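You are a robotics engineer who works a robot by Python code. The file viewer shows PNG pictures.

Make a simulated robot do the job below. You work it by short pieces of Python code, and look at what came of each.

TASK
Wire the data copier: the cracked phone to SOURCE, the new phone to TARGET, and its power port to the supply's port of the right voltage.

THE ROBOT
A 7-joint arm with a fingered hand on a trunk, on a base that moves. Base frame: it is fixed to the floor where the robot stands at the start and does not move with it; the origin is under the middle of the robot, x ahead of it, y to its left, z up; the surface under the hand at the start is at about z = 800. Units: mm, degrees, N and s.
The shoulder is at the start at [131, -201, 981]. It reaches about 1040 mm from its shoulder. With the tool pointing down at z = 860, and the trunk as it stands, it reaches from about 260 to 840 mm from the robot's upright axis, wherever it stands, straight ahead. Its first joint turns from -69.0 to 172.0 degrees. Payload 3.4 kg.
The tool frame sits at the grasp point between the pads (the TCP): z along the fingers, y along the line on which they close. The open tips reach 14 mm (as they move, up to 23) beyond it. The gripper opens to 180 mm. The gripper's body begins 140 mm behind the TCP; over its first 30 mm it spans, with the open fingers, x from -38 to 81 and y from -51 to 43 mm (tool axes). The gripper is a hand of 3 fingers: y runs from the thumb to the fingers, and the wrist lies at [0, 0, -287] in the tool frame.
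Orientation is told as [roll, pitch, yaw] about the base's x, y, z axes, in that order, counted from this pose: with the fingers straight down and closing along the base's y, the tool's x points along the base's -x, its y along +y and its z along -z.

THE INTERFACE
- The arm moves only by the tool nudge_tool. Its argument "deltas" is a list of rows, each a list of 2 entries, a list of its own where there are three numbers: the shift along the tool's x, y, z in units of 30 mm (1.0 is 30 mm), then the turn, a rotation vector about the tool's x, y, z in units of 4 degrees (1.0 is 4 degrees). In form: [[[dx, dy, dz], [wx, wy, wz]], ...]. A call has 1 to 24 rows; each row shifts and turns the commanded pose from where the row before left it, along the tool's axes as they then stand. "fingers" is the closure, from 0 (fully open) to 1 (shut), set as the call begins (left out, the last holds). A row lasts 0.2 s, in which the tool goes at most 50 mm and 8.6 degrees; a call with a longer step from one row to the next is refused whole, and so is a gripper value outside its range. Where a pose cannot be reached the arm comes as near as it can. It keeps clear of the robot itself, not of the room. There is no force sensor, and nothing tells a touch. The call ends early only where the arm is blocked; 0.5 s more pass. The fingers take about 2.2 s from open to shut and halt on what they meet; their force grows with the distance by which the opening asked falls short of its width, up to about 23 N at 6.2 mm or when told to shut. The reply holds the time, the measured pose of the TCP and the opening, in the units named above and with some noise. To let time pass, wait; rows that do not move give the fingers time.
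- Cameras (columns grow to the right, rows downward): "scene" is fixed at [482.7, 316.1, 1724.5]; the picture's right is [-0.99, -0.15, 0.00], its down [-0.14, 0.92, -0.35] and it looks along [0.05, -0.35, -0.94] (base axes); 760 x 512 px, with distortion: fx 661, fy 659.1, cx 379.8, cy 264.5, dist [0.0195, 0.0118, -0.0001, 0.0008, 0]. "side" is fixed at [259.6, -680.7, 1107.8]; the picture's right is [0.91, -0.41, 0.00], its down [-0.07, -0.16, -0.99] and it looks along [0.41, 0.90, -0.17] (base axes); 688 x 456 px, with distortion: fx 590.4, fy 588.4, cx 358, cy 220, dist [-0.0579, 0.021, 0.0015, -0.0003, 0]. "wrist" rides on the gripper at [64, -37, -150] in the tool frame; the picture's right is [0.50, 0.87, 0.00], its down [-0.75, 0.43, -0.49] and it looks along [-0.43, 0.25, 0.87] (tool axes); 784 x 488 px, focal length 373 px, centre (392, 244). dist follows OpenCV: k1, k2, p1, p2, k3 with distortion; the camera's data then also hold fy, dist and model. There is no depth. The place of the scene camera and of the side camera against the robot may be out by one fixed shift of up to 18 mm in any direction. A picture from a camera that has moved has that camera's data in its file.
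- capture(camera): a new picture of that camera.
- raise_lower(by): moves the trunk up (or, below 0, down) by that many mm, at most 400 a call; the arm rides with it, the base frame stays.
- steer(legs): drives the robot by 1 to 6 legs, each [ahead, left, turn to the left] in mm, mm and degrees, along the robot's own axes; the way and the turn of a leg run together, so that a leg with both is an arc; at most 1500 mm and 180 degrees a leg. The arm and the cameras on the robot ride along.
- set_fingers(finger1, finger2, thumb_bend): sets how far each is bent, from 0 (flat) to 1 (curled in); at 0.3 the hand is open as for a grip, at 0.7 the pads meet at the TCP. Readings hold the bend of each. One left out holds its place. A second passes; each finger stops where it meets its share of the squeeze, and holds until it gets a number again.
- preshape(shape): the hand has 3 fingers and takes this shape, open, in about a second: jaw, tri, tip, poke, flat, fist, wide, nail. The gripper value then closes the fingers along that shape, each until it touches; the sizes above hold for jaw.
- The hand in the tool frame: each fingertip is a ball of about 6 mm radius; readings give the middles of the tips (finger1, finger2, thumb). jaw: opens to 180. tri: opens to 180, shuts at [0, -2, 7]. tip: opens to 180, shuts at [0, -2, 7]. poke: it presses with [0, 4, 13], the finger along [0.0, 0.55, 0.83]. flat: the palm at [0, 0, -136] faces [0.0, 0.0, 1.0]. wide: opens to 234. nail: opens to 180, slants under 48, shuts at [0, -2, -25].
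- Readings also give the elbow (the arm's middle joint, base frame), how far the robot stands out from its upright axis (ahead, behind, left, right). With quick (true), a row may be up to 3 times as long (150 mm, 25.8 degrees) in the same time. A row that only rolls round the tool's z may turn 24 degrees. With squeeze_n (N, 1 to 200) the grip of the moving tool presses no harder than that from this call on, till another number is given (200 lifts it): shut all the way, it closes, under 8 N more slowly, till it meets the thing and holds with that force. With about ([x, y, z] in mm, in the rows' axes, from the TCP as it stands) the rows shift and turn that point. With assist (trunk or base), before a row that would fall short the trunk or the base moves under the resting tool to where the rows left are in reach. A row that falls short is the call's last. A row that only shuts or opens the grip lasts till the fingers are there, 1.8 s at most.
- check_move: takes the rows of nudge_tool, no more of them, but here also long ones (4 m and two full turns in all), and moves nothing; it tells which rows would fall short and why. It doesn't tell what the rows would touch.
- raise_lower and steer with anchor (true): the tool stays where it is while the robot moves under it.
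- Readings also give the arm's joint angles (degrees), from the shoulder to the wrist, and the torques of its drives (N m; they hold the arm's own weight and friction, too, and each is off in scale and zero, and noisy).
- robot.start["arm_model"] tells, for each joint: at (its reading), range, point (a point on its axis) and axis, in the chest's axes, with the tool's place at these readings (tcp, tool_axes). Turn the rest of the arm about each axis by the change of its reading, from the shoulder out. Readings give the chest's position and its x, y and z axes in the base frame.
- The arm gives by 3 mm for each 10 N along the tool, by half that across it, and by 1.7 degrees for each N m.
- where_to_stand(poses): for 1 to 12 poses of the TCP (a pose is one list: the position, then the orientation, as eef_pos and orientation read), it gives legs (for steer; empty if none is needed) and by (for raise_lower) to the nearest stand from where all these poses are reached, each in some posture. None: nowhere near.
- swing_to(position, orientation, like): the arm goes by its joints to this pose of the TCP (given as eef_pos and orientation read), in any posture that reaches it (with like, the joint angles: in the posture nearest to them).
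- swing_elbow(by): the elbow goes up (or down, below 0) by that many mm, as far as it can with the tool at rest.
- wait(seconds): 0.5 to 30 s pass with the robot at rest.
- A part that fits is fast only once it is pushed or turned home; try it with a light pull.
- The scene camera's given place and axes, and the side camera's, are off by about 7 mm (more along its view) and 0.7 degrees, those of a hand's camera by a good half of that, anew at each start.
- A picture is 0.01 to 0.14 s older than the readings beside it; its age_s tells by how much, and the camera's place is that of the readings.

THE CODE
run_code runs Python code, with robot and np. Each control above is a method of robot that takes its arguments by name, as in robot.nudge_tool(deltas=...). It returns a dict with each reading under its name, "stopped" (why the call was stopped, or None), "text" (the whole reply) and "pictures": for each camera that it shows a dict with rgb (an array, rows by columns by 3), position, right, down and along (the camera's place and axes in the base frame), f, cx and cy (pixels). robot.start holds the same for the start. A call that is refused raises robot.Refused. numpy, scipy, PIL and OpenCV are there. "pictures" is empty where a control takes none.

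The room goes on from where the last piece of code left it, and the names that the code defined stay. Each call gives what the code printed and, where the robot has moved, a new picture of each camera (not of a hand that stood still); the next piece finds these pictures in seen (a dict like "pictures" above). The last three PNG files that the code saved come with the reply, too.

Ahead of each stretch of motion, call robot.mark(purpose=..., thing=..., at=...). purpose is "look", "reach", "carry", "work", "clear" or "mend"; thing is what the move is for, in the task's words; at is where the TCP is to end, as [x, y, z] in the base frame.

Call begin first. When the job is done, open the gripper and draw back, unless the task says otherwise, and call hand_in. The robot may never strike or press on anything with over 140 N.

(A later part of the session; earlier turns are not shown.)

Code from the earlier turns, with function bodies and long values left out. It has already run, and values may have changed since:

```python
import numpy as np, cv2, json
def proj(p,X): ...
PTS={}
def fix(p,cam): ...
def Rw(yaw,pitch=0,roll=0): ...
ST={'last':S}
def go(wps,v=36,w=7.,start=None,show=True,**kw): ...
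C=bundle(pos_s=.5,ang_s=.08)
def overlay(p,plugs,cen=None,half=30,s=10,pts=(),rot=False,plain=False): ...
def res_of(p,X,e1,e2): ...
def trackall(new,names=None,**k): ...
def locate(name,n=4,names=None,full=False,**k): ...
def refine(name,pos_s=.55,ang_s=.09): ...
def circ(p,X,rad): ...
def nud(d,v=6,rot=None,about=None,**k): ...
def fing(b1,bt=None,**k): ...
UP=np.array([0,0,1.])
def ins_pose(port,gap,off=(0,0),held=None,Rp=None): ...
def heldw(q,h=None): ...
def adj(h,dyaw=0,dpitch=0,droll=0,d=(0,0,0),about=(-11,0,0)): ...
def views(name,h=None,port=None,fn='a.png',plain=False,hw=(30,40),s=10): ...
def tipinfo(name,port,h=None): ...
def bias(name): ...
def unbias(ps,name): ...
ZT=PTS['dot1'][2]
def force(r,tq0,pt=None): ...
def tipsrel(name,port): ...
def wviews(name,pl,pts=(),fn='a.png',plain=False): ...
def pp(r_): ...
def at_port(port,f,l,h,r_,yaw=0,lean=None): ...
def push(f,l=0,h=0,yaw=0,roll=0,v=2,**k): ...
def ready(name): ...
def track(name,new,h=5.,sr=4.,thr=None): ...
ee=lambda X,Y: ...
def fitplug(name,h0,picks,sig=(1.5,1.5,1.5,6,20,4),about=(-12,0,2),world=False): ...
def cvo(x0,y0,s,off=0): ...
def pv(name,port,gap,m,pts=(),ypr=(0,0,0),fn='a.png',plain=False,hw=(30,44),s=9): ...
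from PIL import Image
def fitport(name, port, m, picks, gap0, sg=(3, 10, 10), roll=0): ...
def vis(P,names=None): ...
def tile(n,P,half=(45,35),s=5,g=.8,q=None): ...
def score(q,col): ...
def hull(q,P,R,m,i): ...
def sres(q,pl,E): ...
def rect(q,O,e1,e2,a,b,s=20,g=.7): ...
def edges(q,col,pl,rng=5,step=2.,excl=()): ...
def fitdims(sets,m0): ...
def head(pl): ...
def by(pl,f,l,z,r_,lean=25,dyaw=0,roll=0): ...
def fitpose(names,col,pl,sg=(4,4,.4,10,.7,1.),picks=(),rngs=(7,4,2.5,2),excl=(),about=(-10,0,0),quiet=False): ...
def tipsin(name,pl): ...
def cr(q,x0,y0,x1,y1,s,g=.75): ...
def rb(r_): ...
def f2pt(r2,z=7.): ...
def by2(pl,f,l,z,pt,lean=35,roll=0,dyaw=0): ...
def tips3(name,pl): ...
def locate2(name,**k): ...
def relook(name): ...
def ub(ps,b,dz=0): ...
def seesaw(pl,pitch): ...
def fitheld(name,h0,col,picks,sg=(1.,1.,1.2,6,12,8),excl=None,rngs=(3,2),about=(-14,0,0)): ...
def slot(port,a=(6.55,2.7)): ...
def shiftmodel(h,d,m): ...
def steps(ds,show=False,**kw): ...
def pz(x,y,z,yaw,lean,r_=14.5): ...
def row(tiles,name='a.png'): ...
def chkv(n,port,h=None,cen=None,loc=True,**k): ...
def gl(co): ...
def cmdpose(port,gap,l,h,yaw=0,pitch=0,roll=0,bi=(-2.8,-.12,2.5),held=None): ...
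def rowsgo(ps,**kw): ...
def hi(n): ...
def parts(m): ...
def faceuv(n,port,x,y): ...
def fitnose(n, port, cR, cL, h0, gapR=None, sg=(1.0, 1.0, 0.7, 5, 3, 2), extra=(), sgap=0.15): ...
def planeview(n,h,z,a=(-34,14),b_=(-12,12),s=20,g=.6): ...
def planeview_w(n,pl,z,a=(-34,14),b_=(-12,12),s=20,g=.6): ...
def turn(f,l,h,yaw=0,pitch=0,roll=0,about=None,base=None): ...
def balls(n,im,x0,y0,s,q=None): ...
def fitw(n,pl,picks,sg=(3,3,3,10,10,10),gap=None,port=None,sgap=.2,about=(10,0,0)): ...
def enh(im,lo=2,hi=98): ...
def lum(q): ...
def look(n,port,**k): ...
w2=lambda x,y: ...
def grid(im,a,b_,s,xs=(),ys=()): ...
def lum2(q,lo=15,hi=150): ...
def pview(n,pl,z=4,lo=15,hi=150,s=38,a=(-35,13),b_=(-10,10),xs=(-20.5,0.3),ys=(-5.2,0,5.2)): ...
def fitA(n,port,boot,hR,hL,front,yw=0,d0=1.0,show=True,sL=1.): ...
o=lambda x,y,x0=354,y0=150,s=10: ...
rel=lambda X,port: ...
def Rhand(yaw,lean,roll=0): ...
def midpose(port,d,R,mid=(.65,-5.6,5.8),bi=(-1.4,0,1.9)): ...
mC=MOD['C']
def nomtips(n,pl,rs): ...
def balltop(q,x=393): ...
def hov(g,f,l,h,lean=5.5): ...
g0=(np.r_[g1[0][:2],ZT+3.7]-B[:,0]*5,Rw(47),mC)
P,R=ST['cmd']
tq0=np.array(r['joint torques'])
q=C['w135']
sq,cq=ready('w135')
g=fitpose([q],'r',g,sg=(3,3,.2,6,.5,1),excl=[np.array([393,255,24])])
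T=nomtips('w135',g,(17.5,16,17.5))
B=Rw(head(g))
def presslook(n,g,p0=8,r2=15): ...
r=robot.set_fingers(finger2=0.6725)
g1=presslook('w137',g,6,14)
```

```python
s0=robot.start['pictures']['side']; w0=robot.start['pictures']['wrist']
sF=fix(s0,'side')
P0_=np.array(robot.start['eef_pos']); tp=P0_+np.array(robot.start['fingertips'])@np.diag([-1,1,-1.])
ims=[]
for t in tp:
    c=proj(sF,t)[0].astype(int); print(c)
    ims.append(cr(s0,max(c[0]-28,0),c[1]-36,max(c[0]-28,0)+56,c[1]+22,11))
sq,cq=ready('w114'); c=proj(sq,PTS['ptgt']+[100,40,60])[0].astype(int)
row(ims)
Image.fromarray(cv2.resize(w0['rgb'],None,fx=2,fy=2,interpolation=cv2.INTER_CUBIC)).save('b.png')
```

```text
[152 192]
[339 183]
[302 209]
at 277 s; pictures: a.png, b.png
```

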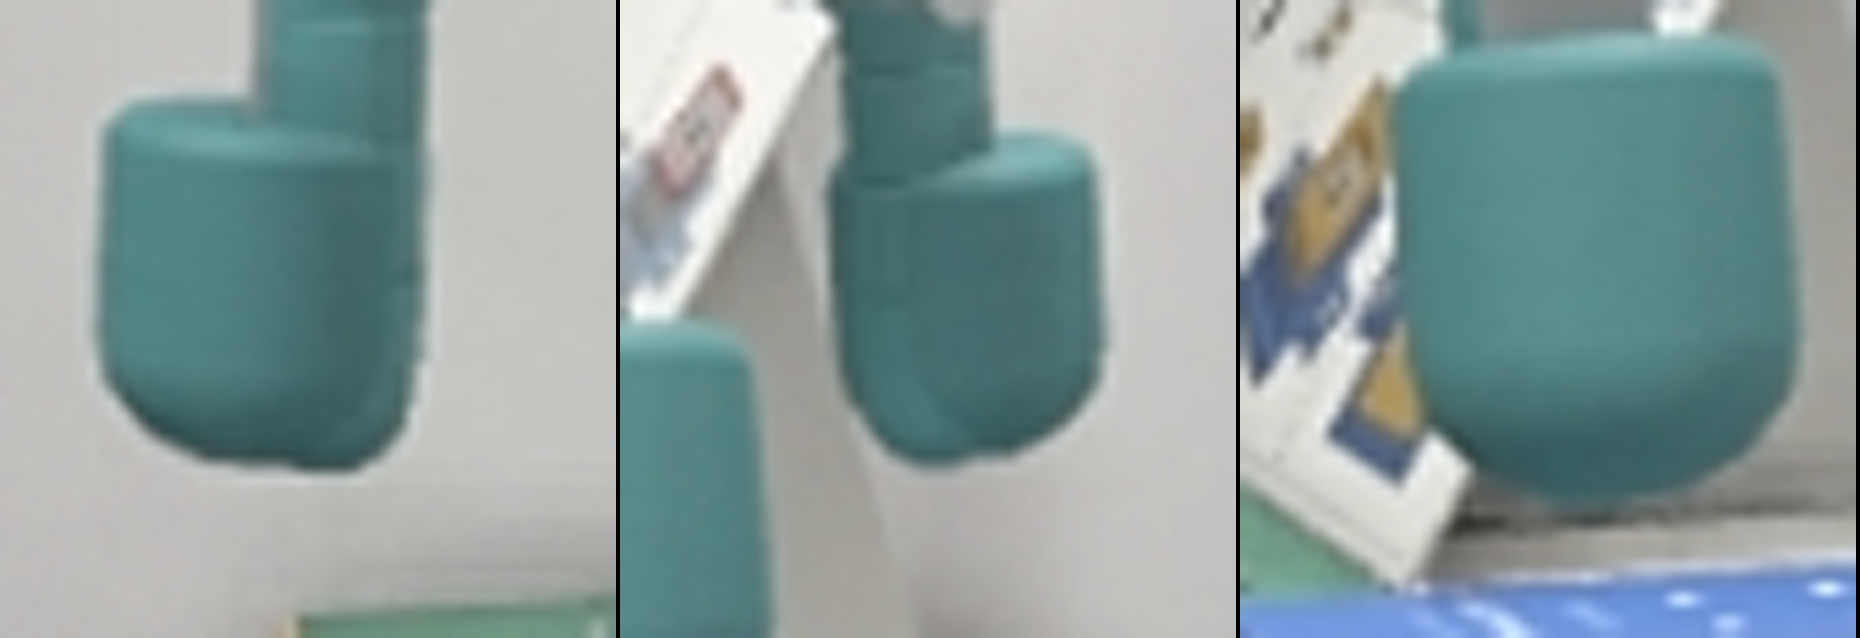

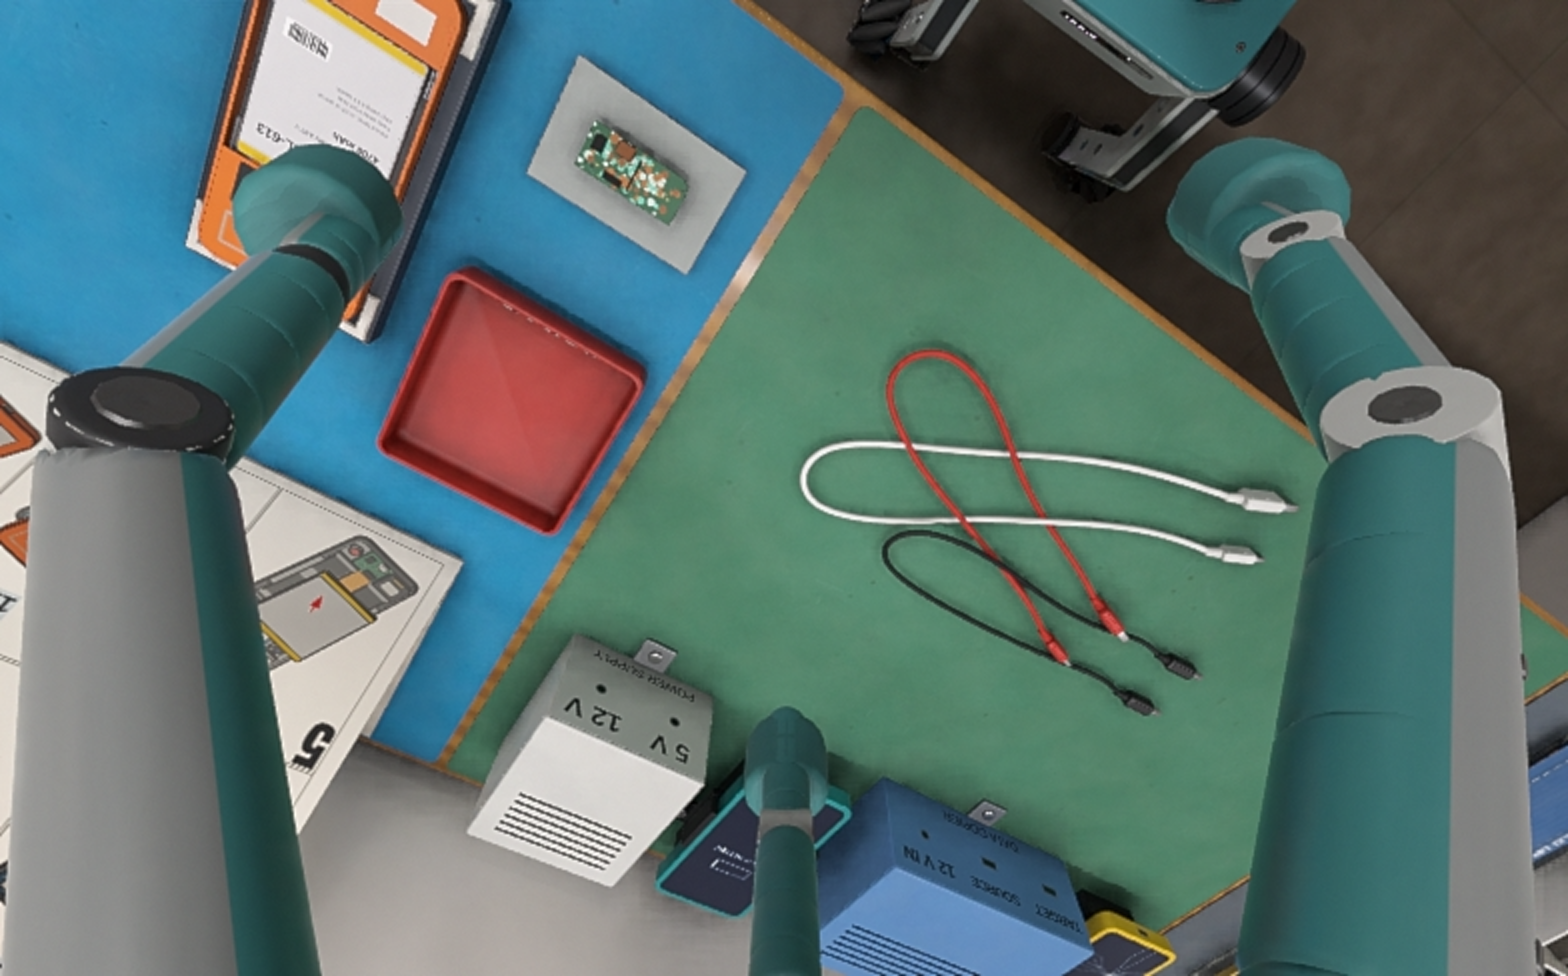

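```python
g=fitpose([C['w137']],'r',(np.r_[g1[0][:2],ZT+3.7],Rw(47),mC),sg=(3,3,.2,6,.5,1),excl=[np.array([393,252,24])])
B=Rw(head(g)); nomtips('w137',g,(17.5,13.3,17.5))
P,R=ST['cmd']
r=go([(P+B@[-1,0,5.5],R),(P+B@[-5.6,-1,6.],R),(P+B@[-4.6,-1,3.2],R)],v=2.8,show=False); tq0=np.array(r['joint torques']); print(r['fingertips'])
locate2('w138'); q=C['w138']; sq,cq=ready('w138')
g=fitpose([q],'r',g,sg=(3,3,.2,6,.5,1),excl=[np.array([393,255,24])]); T=nomtips('w138',g,(17.5,13.3,17.5))
row([overlay(q,[g],half=(50,50),s=8,pts=T,cen=(394,210)),overlay(sq,[g],half=(24,30),s=12,pts=T)])
```

```text
dx [ 0.54 -0.02 -0.   -0.   -0.    0.01] P [533.39  39.23 804.7 ] ypr [47.   -0.    0.01] n [41] rms [0.27] picks [] sd [0.35 0.1  0.2  0.68 0.5  1.  ]
nominal [[-13.7, 16.2, 7.4], [8.1, 1.0, 10.9], [-13.6, -14.2, 7.5]] in plug [[-13.7, 16.2, 3.7], [8.1, 1.0, 7.2], [-13.6, -14.2, 3.9]]
rows 7 err [-0.28 -1.09  2.29] [ 0.05 -0.05 -0.11]
[[14.6, 9.0, 7.3], [-11.0, 7.5, 7.8], [-0.4, -17.6, 7.4]]
w138 [('psrc', 0.97, [-2.7, -0.1]), ('dot1', 0.93, [0.7, -0.4]), ('cV', 0.98, [-0.5, -0.4]), ('cCO', 0.89, [-1.4, 0.7]), ('cDA', 0.91, [-0.8, -0.1])]
cost 22.4 n 5
w138 tool [525.79  30.24 821.83] minus cmd [-1.49 -0.45  3.32] [ 0.1   0.01 -0.02]
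dx [-0.05 -0.15 -0.   -1.48  0.   -0.01] P [533.65  38.92 804.7 ] ypr [45.52 -0.   -0.  ] n [39] rms [0.16] picks [] sd [0.38 0.1  0.2  0.7  0.5  1.  ]
nominal [[-19.6, 14.5, 12.5], [2.5, -0.1, 16.0], [-18.8, -15.8, 12.6]] in plug [[-19.6, 14.5, 8.8], [2.5, -0.1, 12.3], [-18.8, -15.8, 8.9]]
at 279 s; pictures: scene, wrist, side, a.png
```

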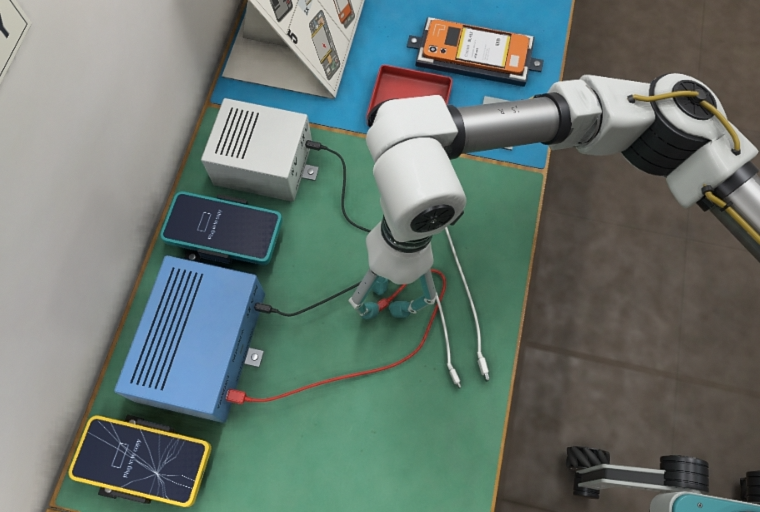

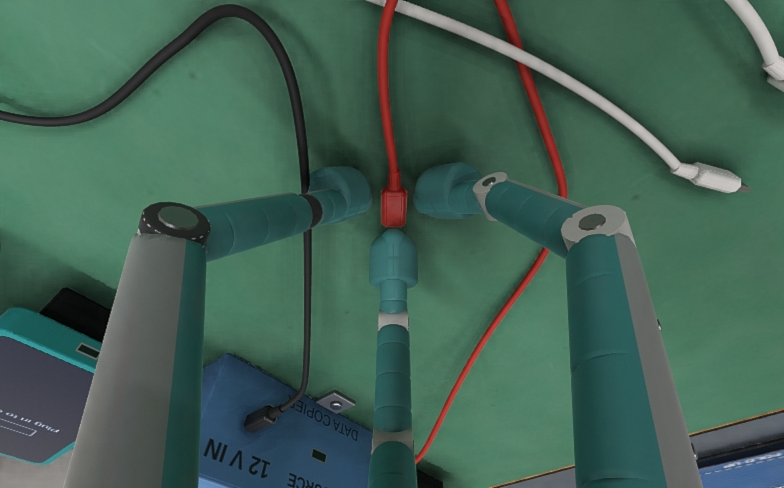

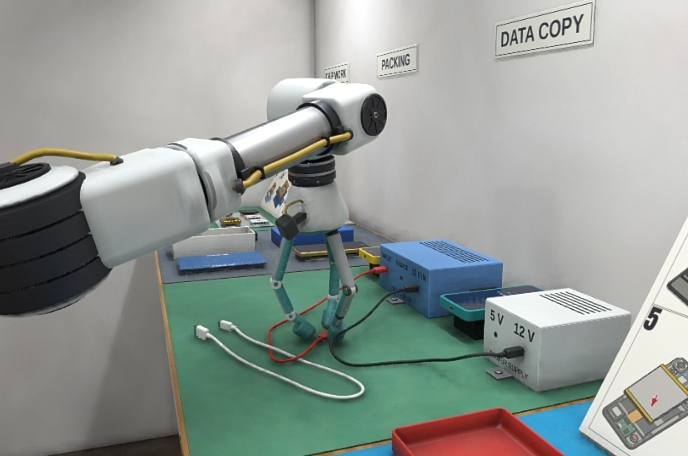

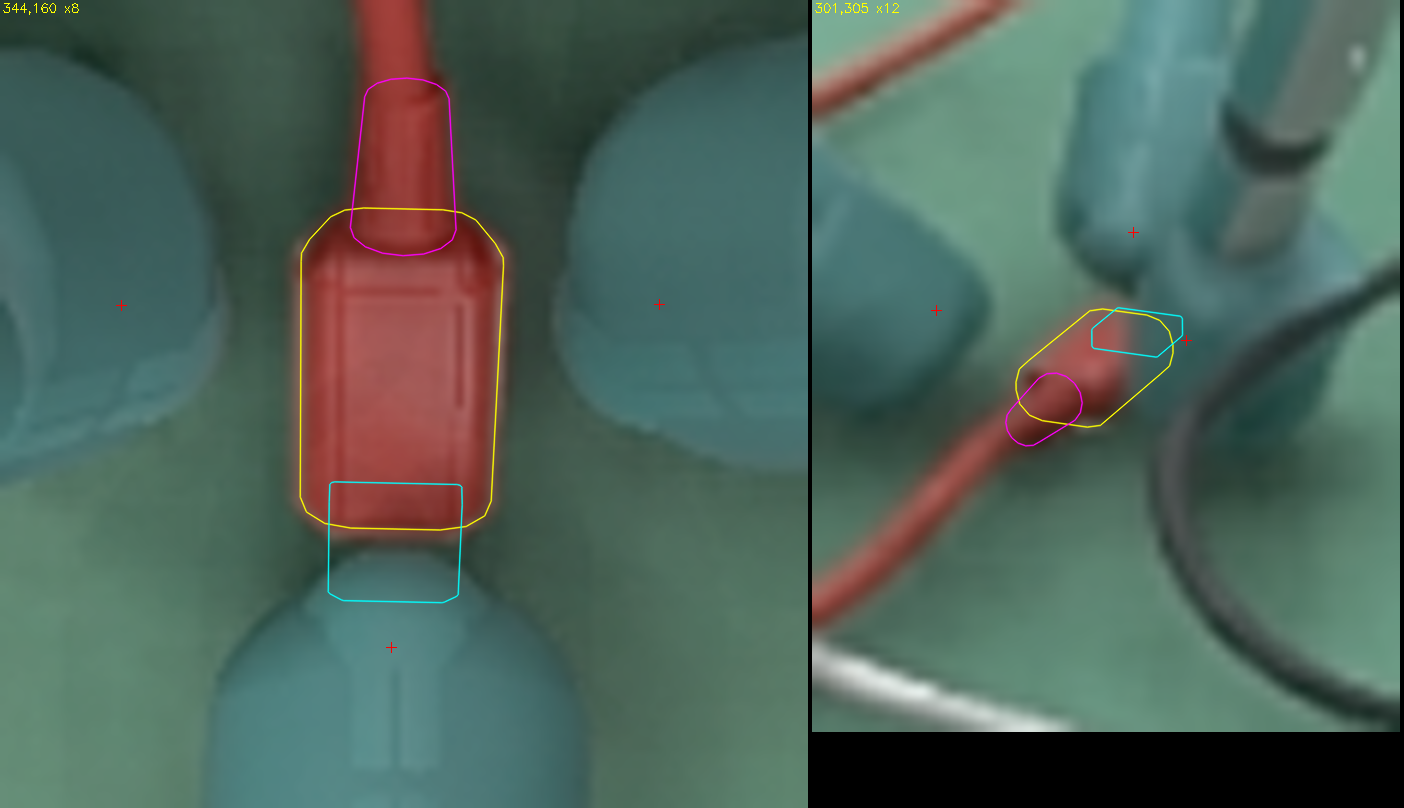

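```python
B=Rw(head(g))
r=nud(B@[1.7,.3,-3.0],v=1.5,show=False); print(force(r,tq0),r['fingertips'])
g1=presslook('w139',g,6,13.3)
```

```text
rows 5 err [-2.06  0.59  1.99] [ 0.05 -0.05 -0.11]
[-0.83 -0.09  0.27] [[14.6, 9.0, 7.3], [-12.8, 6.5, 6.4], [-0.4, -17.6, 7.4]]
w139 [('psrc', 0.97, [-1.8, -0.5]), ('dot1', 0.94, [-0.2, -0.5]), ('cCO', 0.89, [-0.5, 0.3]), ('cDA', 0.92, [0.2, -0.6])]
cost 18.3 n 4
w139 tool [526.    33.6  817.47] minus cmd [-2.26  1.49  1.96] [ 0.03 -0.08 -0.02]
dx [-1.19  0.35 -0.01  0.06 -1.56 -0.02] P [532.84  38.61 804.92] ypr [45.57  4.44 -0.02] n [40] rms [0.22] picks [] sd [0.38 0.1  0.3  0.71 2.63 1.92]
nominal [[-16.3, 16.3, 8.1], [5.9, 1.7, 11.7], [-15.5, -14.0, 8.3]] in plug [[-16.5, 16.3, 2.9], [5.2, 1.7, 8.2], [-15.8, -14.0, 3.1]]
nominal [[-14.2, 12.9, 8.4], [5.9, 1.7, 11.7], [-13.6, -10.5, 8.6]] in plug [[-14.5, 12.9, 3.4], [5.2, 1.7, 8.2], [-14.0, -10.5, 3.6]]
at 280 s; pictures: scene, wrist, side, a.png
```

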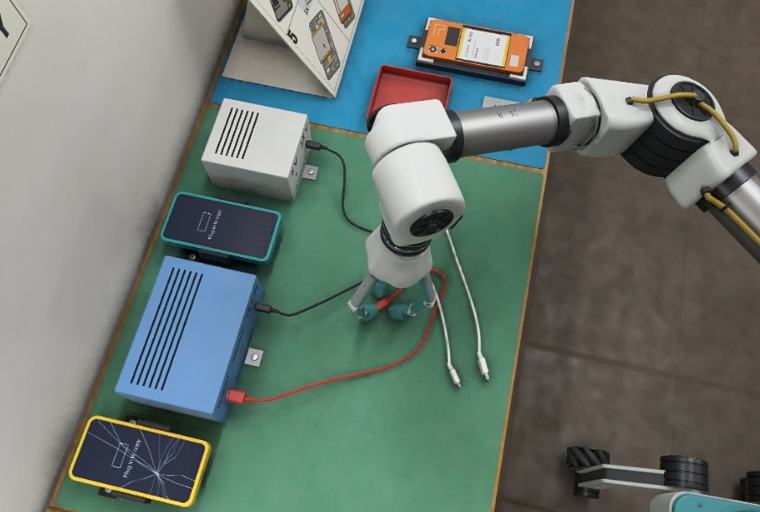

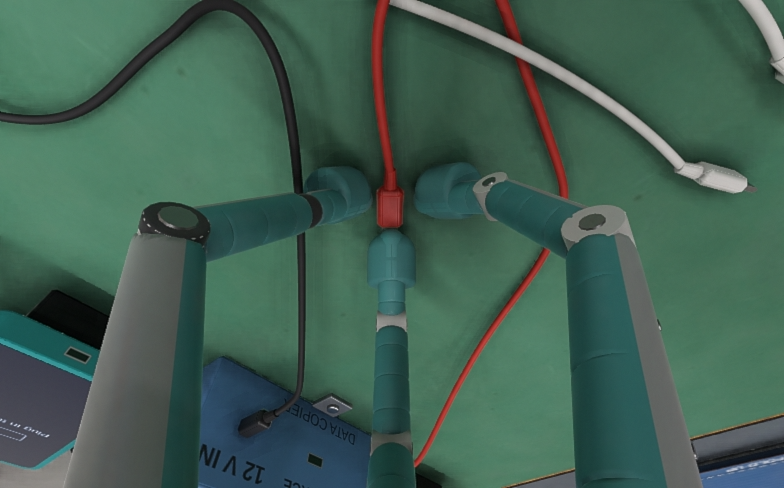

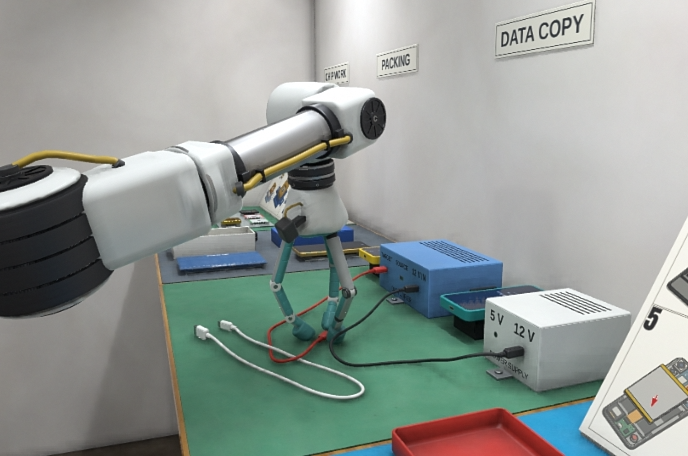

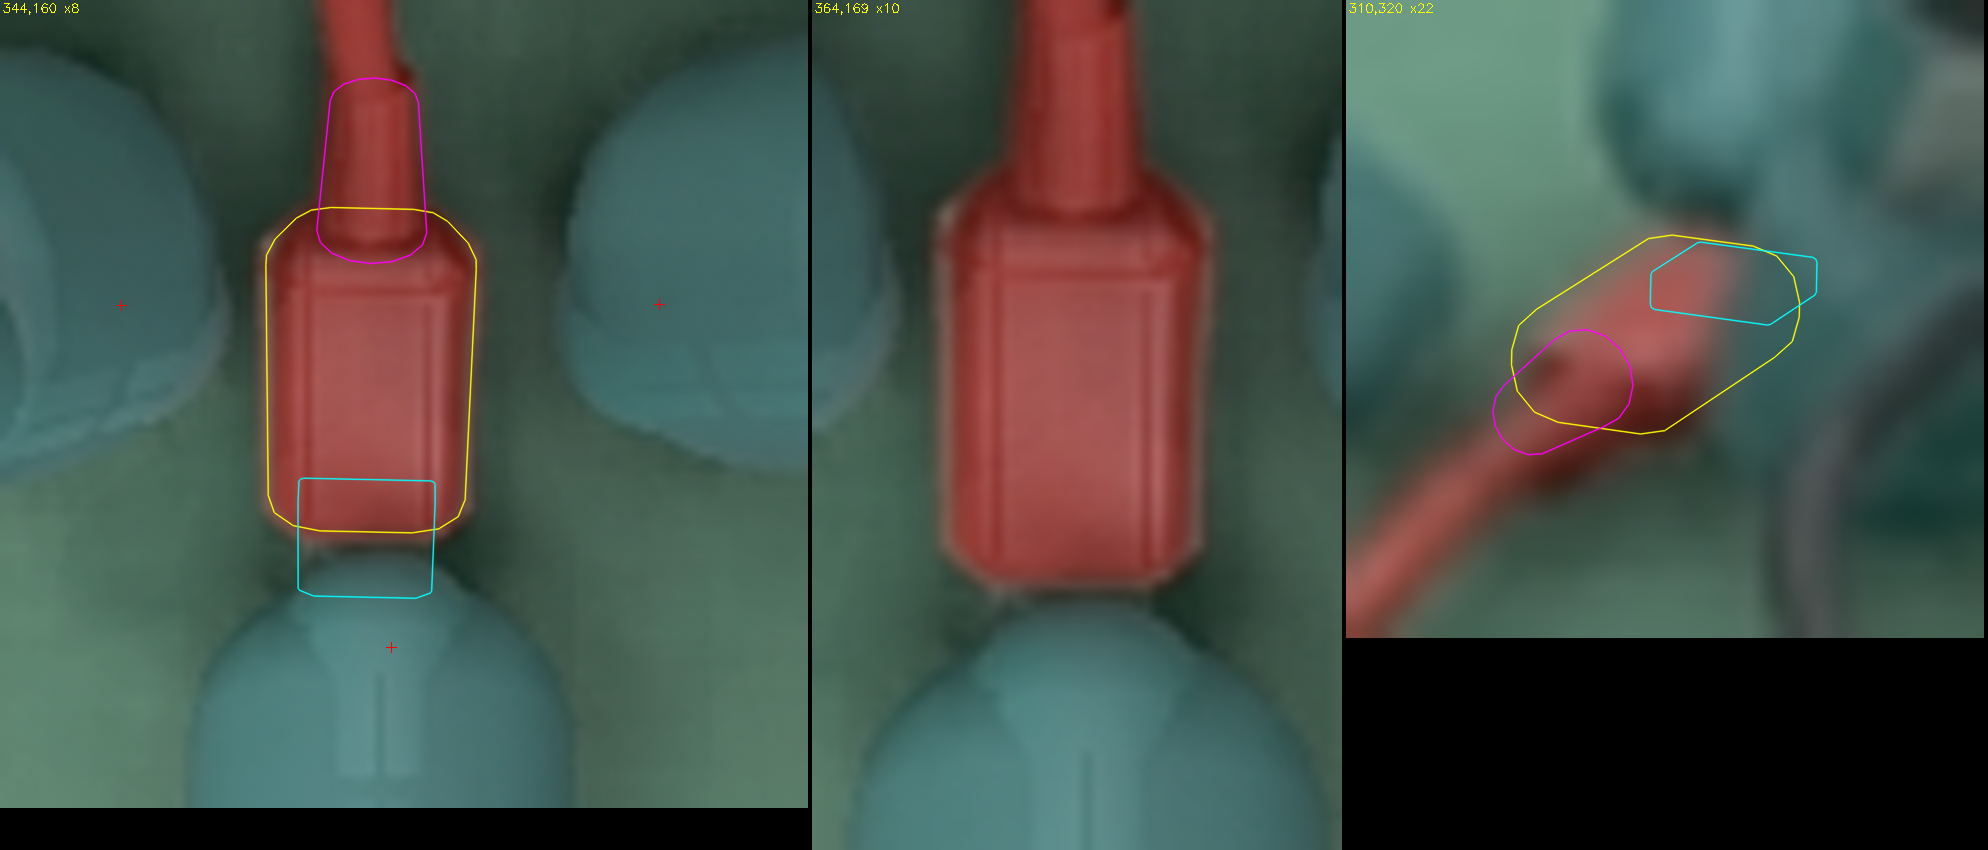

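```python
r=nud(B@[.8,0,-1.05],v=.8,show=False); print(force(r,tq0),r['fingertips'])
g1=presslook('w140',g1,9,13.3)
```

```text
rows 3 err [-2.32  0.22  3.04] [ 0.12  0.07 -0.09]
[-0.97 -0.85 -1.98] [[14.6, 9.0, 7.3], [-11.3, 7.0, 8.9], [-0.4, -17.6, 7.4]]
w140 [('psrc', 0.97, [-1.3, -0.5]), ('dot1', 0.95, [-1.1, 0.7]), ('cCO', 0.88, [0.0, 0.1]), ('cDA', 0.93, [0.8, -0.8])]
cost 21.0 n 4
w140 tool [527.05  34.1  816.88] minus cmd [-1.77  1.42  2.42] [ 0.01 -0.14 -0.03]
dx [-0.4  -0.03  0.    0.01 -0.76  0.1 ] P [533.    38.74 804.77] ypr [45.6   8.24  0.1 ] n [38] rms [0.19] picks [] sd [0.38 0.1  0.3  0.78 2.32 1.96]
nominal [[-15.4, 15.9, 7.5], [6.8, 1.3, 11.1], [-14.6, -14.4, 7.7]] in plug [[-15.7, 15.9, 1.4], [5.6, 1.3, 8.2], [-15.1, -14.4, 1.8]]
nominal [[-13.3, 12.5, 7.8], [6.8, 1.3, 11.1], [-12.8, -10.9, 8.0]] in plug [[-13.7, 12.5, 2.1], [5.6, 1.3, 8.2], [-13.2, -10.9, 2.4]]
at 282 s; pictures: scene, wrist, side, a.png
```

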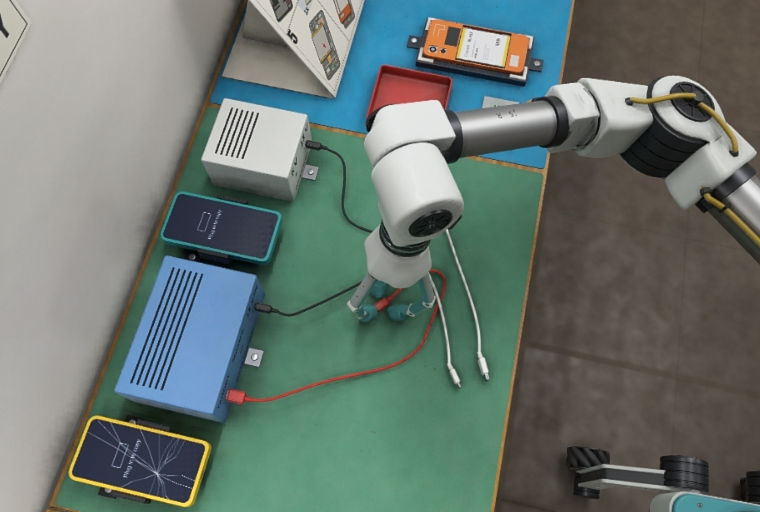

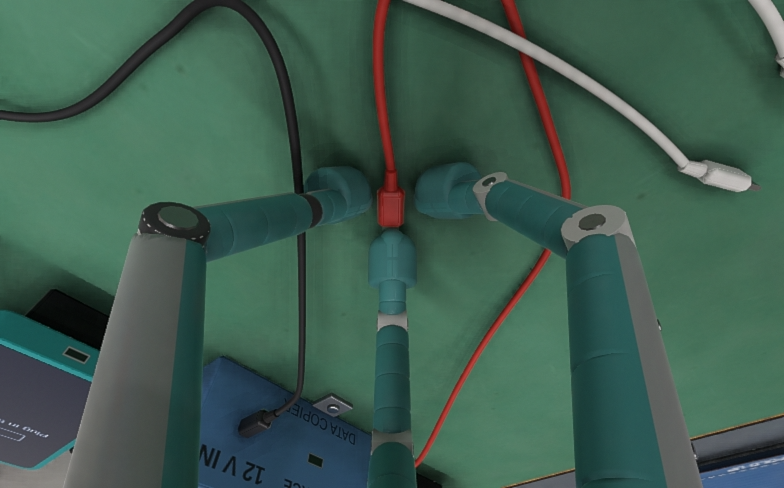

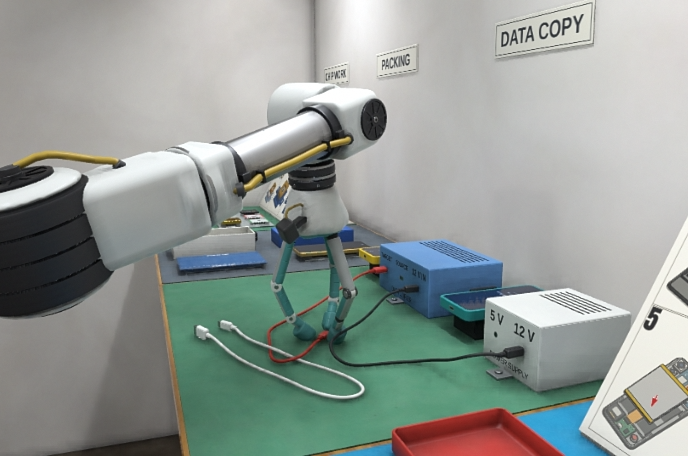

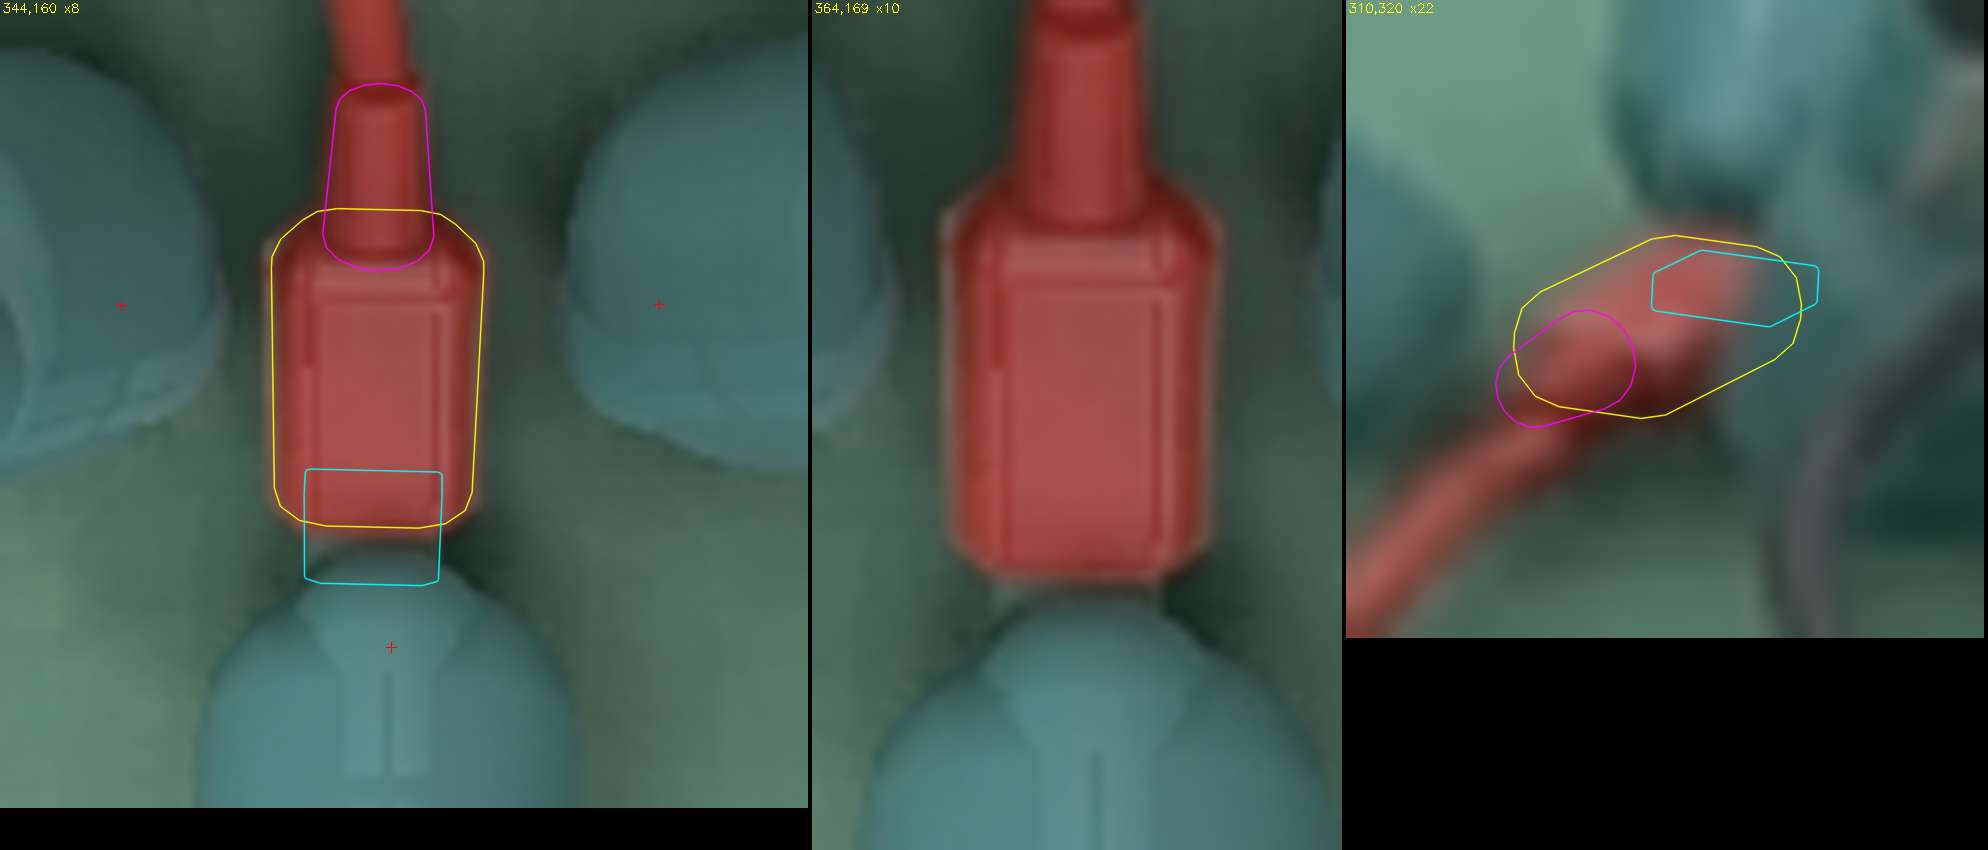

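```python
P,R=ST['cmd']; cpt=f2pt(-8.75,7.); Q=B@Rw(0,2.2,0)@B.T@R
r=go([(P+R@cpt-Q@cpt+B@[-.3,0,-.25],Q)],v=1.5,w=.6,show=False); print(force(r,tq0),r['fingertips'])
g1=presslook('w141',g1,11,13.3)
```

```text
rows 6 err [-0.23  1.31  2.59] [ 0.44 -0.07  0.  ]
[ 0.74  0.26 -3.28] [[15.9, 8.3, 8.4], [-11.5, 6.1, 6.2], [-0.4, -17.6, 7.4]]
w141 [('dot1', 0.95, [1.0, -0.2]), ('cCO', 0.88, [-1.1, 0.9]), ('cDA', 0.92, [-0.5, -0.0])]
cost 4.6 n 3
w141 tool [527.4   34.21 816.67] minus cmd [-1.43  1.52  2.76] [ 0.45 -0.02 -0.02]
dx [-3.11 -1.87 -0.1  -0.42  0.97 -0.08] P [532.68  35.63 804.35] ypr [45.16 11.97 -0.08] n [35] rms [0.41] picks [] sd [0.57 0.11 0.33 0.87 2.95 1.97]
nominal [[-13.0, 17.6, 7.6], [9.3, 3.2, 10.4], [-12.1, -12.7, 7.6]] in plug [[-13.6, 17.6, 1.5], [7.7, 3.2, 8.8], [-12.7, -12.7, 1.7]]
nominal [[-10.9, 14.2, 7.9], [9.3, 3.2, 10.4], [-10.2, -9.1, 7.9]] in plug [[-11.6, 14.2, 2.2], [7.7, 3.2, 8.8], [-10.9, -9.1, 2.3]]
at 284 s; pictures: scene, wrist, side, a.png
```

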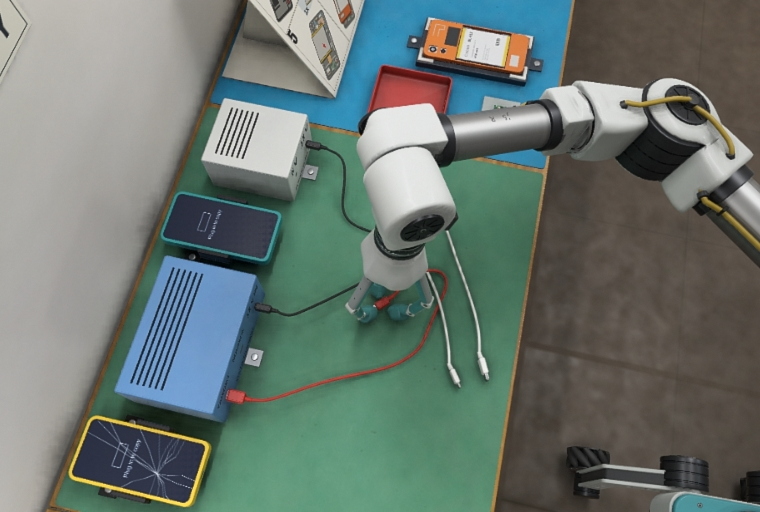

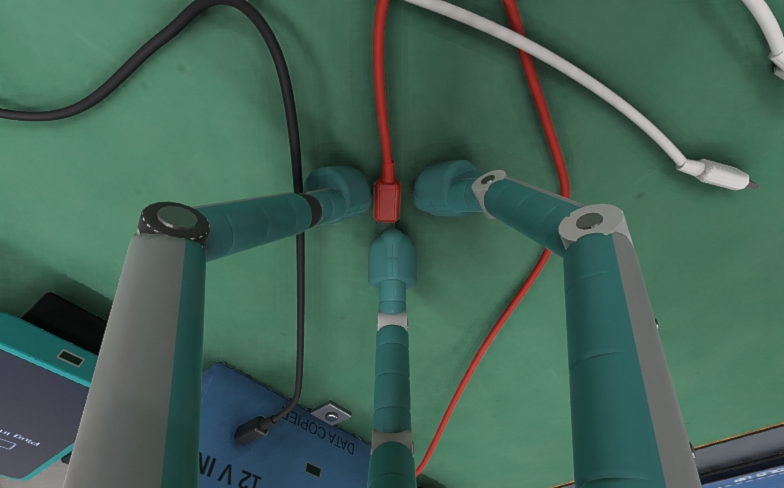

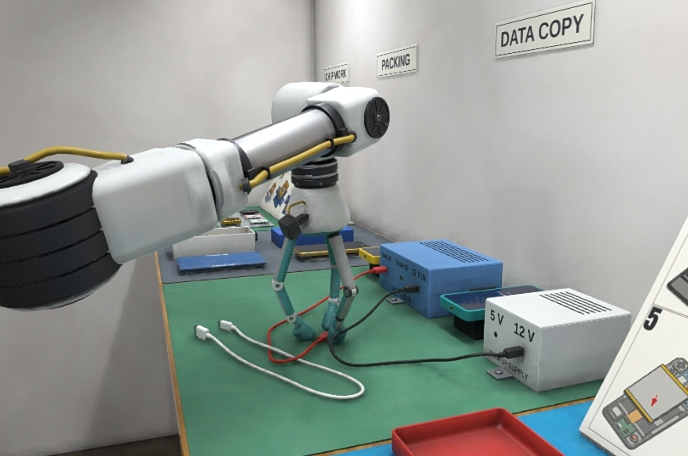

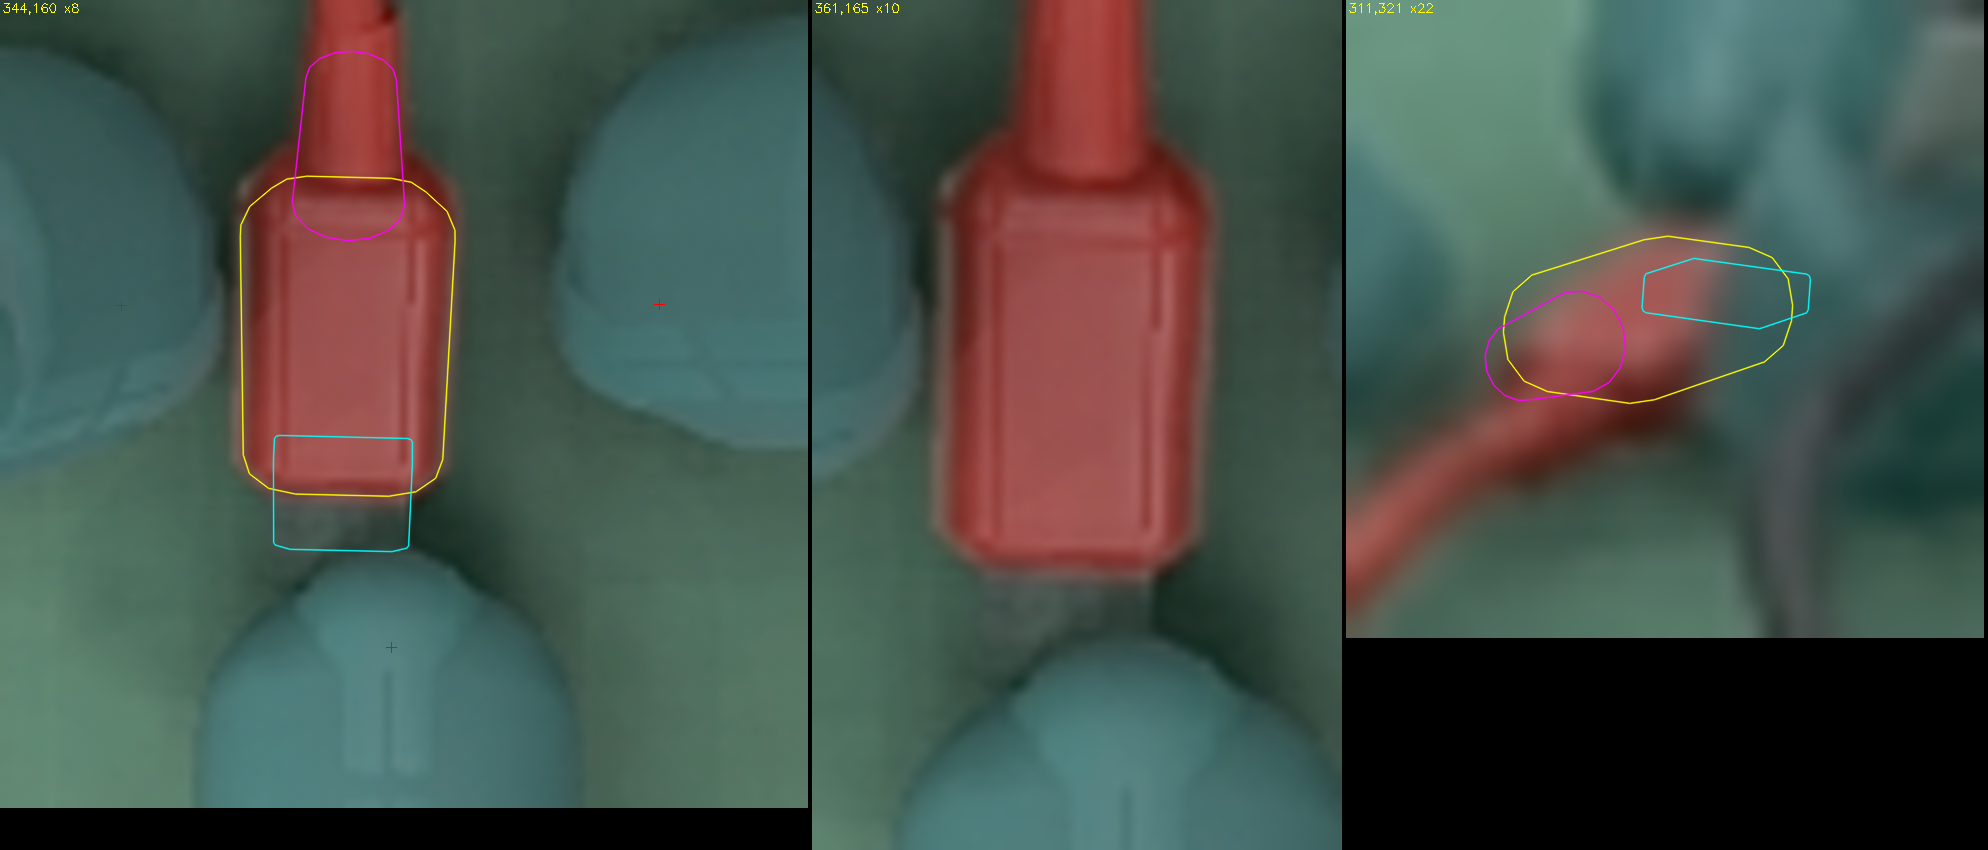

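```python
g=fitpose([C['w141']],'r',(np.r_[g1[0][:2],ZT+3.7]-B[:,0]*1,Rw(45),mC),sg=(3,3,.2,6,.5,1),excl=[np.array([393,252,24])])
B=Rw(head(g)); nomtips('w141',g,(17.5,13.3,17.5))
P,R=ST['cmd']; F2=f2pt(13.3,7.)
def tgt(g,f,l,h,bi=(-2.2,1.4,2.0)):
    X=g[0]+Rw(head(g))@[f,l,0]; X[2]=ZT+h; return X-R@F2-np.array(bi),R
t=tgt(g,5.1,0,11.5); print((t[0]-P)@B)
r=go([(P+B@[-1,0,5.5],R),(t[0]+B@[-2.7,-.5,6.],R),(t[0]+B@[-1.7,-.3,3.],R),t],v=2.6,show=False); print(force(r,tq0),r['fingertips'])
g1=presslook('w142',g,4,13.3)
```

```text
dx [ 1.07  0.01 -0.02  0.    0.01 -0.01] P [532.72  35.69 804.68] ypr [45.    0.01 -0.01] n [41] rms [0.24] picks [] sd [0.36 0.1  0.2  0.67 0.5  1.  ]
nominal [[-13.1, 17.6, 7.6], [9.3, 3.2, 10.4], [-12.1, -12.7, 7.6]] in plug [[-13.1, 17.6, 4.0], [9.3, 3.2, 6.7], [-12.1, -12.7, 3.9]]
[-3.49 -3.65  1.96]
rows 10 err [-1.74 -0.94  2.73] [ 0.27 -0.22 -0.22]
[-0.8   0.15 -1.52] [[15.2, 7.8, 6.9], [-12.4, 7.4, 7.0], [-0.4, -17.6, 7.4]]
w142 [('dot1', 0.86, [0.2, -0.5]), ('cCO', 0.9, [-1.8, 1.0]), ('cDA', 0.91, [-1.2, 0.1])]
cost 4.7 n 3
w142 tool [526.3   28.15 817.76] minus cmd [-2.64  0.5   1.88] [ 0.33 -0.2  -0.1 ]
dx [ 0.88 -0.08 -0.    0.24  1.01 -0.11] P [533.55  36.45 804.49] ypr [45.23  5.01 -0.11] n [38] rms [0.29] picks [] sd [0.4  0.1  0.3  0.73 2.69 1.98]
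nominal [[-19.2, 14.2, 8.7], [3.1, -0.3, 11.5], [-18.4, -16.1, 8.8]] in plug [[-19.6, 14.2, 3.5], [2.4, -0.3, 8.2], [-18.8, -16.1, 3.6]]
nominal [[-17.2, 10.8, 8.9], [3.1, -0.3, 11.5], [-16.5, -12.6, 9.0]] in plug [[-17.6, 10.8, 3.9], [2.4, -0.3, 8.2], [-16.9, -12.6, 4.0]]
at 287 s; pictures: scene, wrist, side, a.png
```

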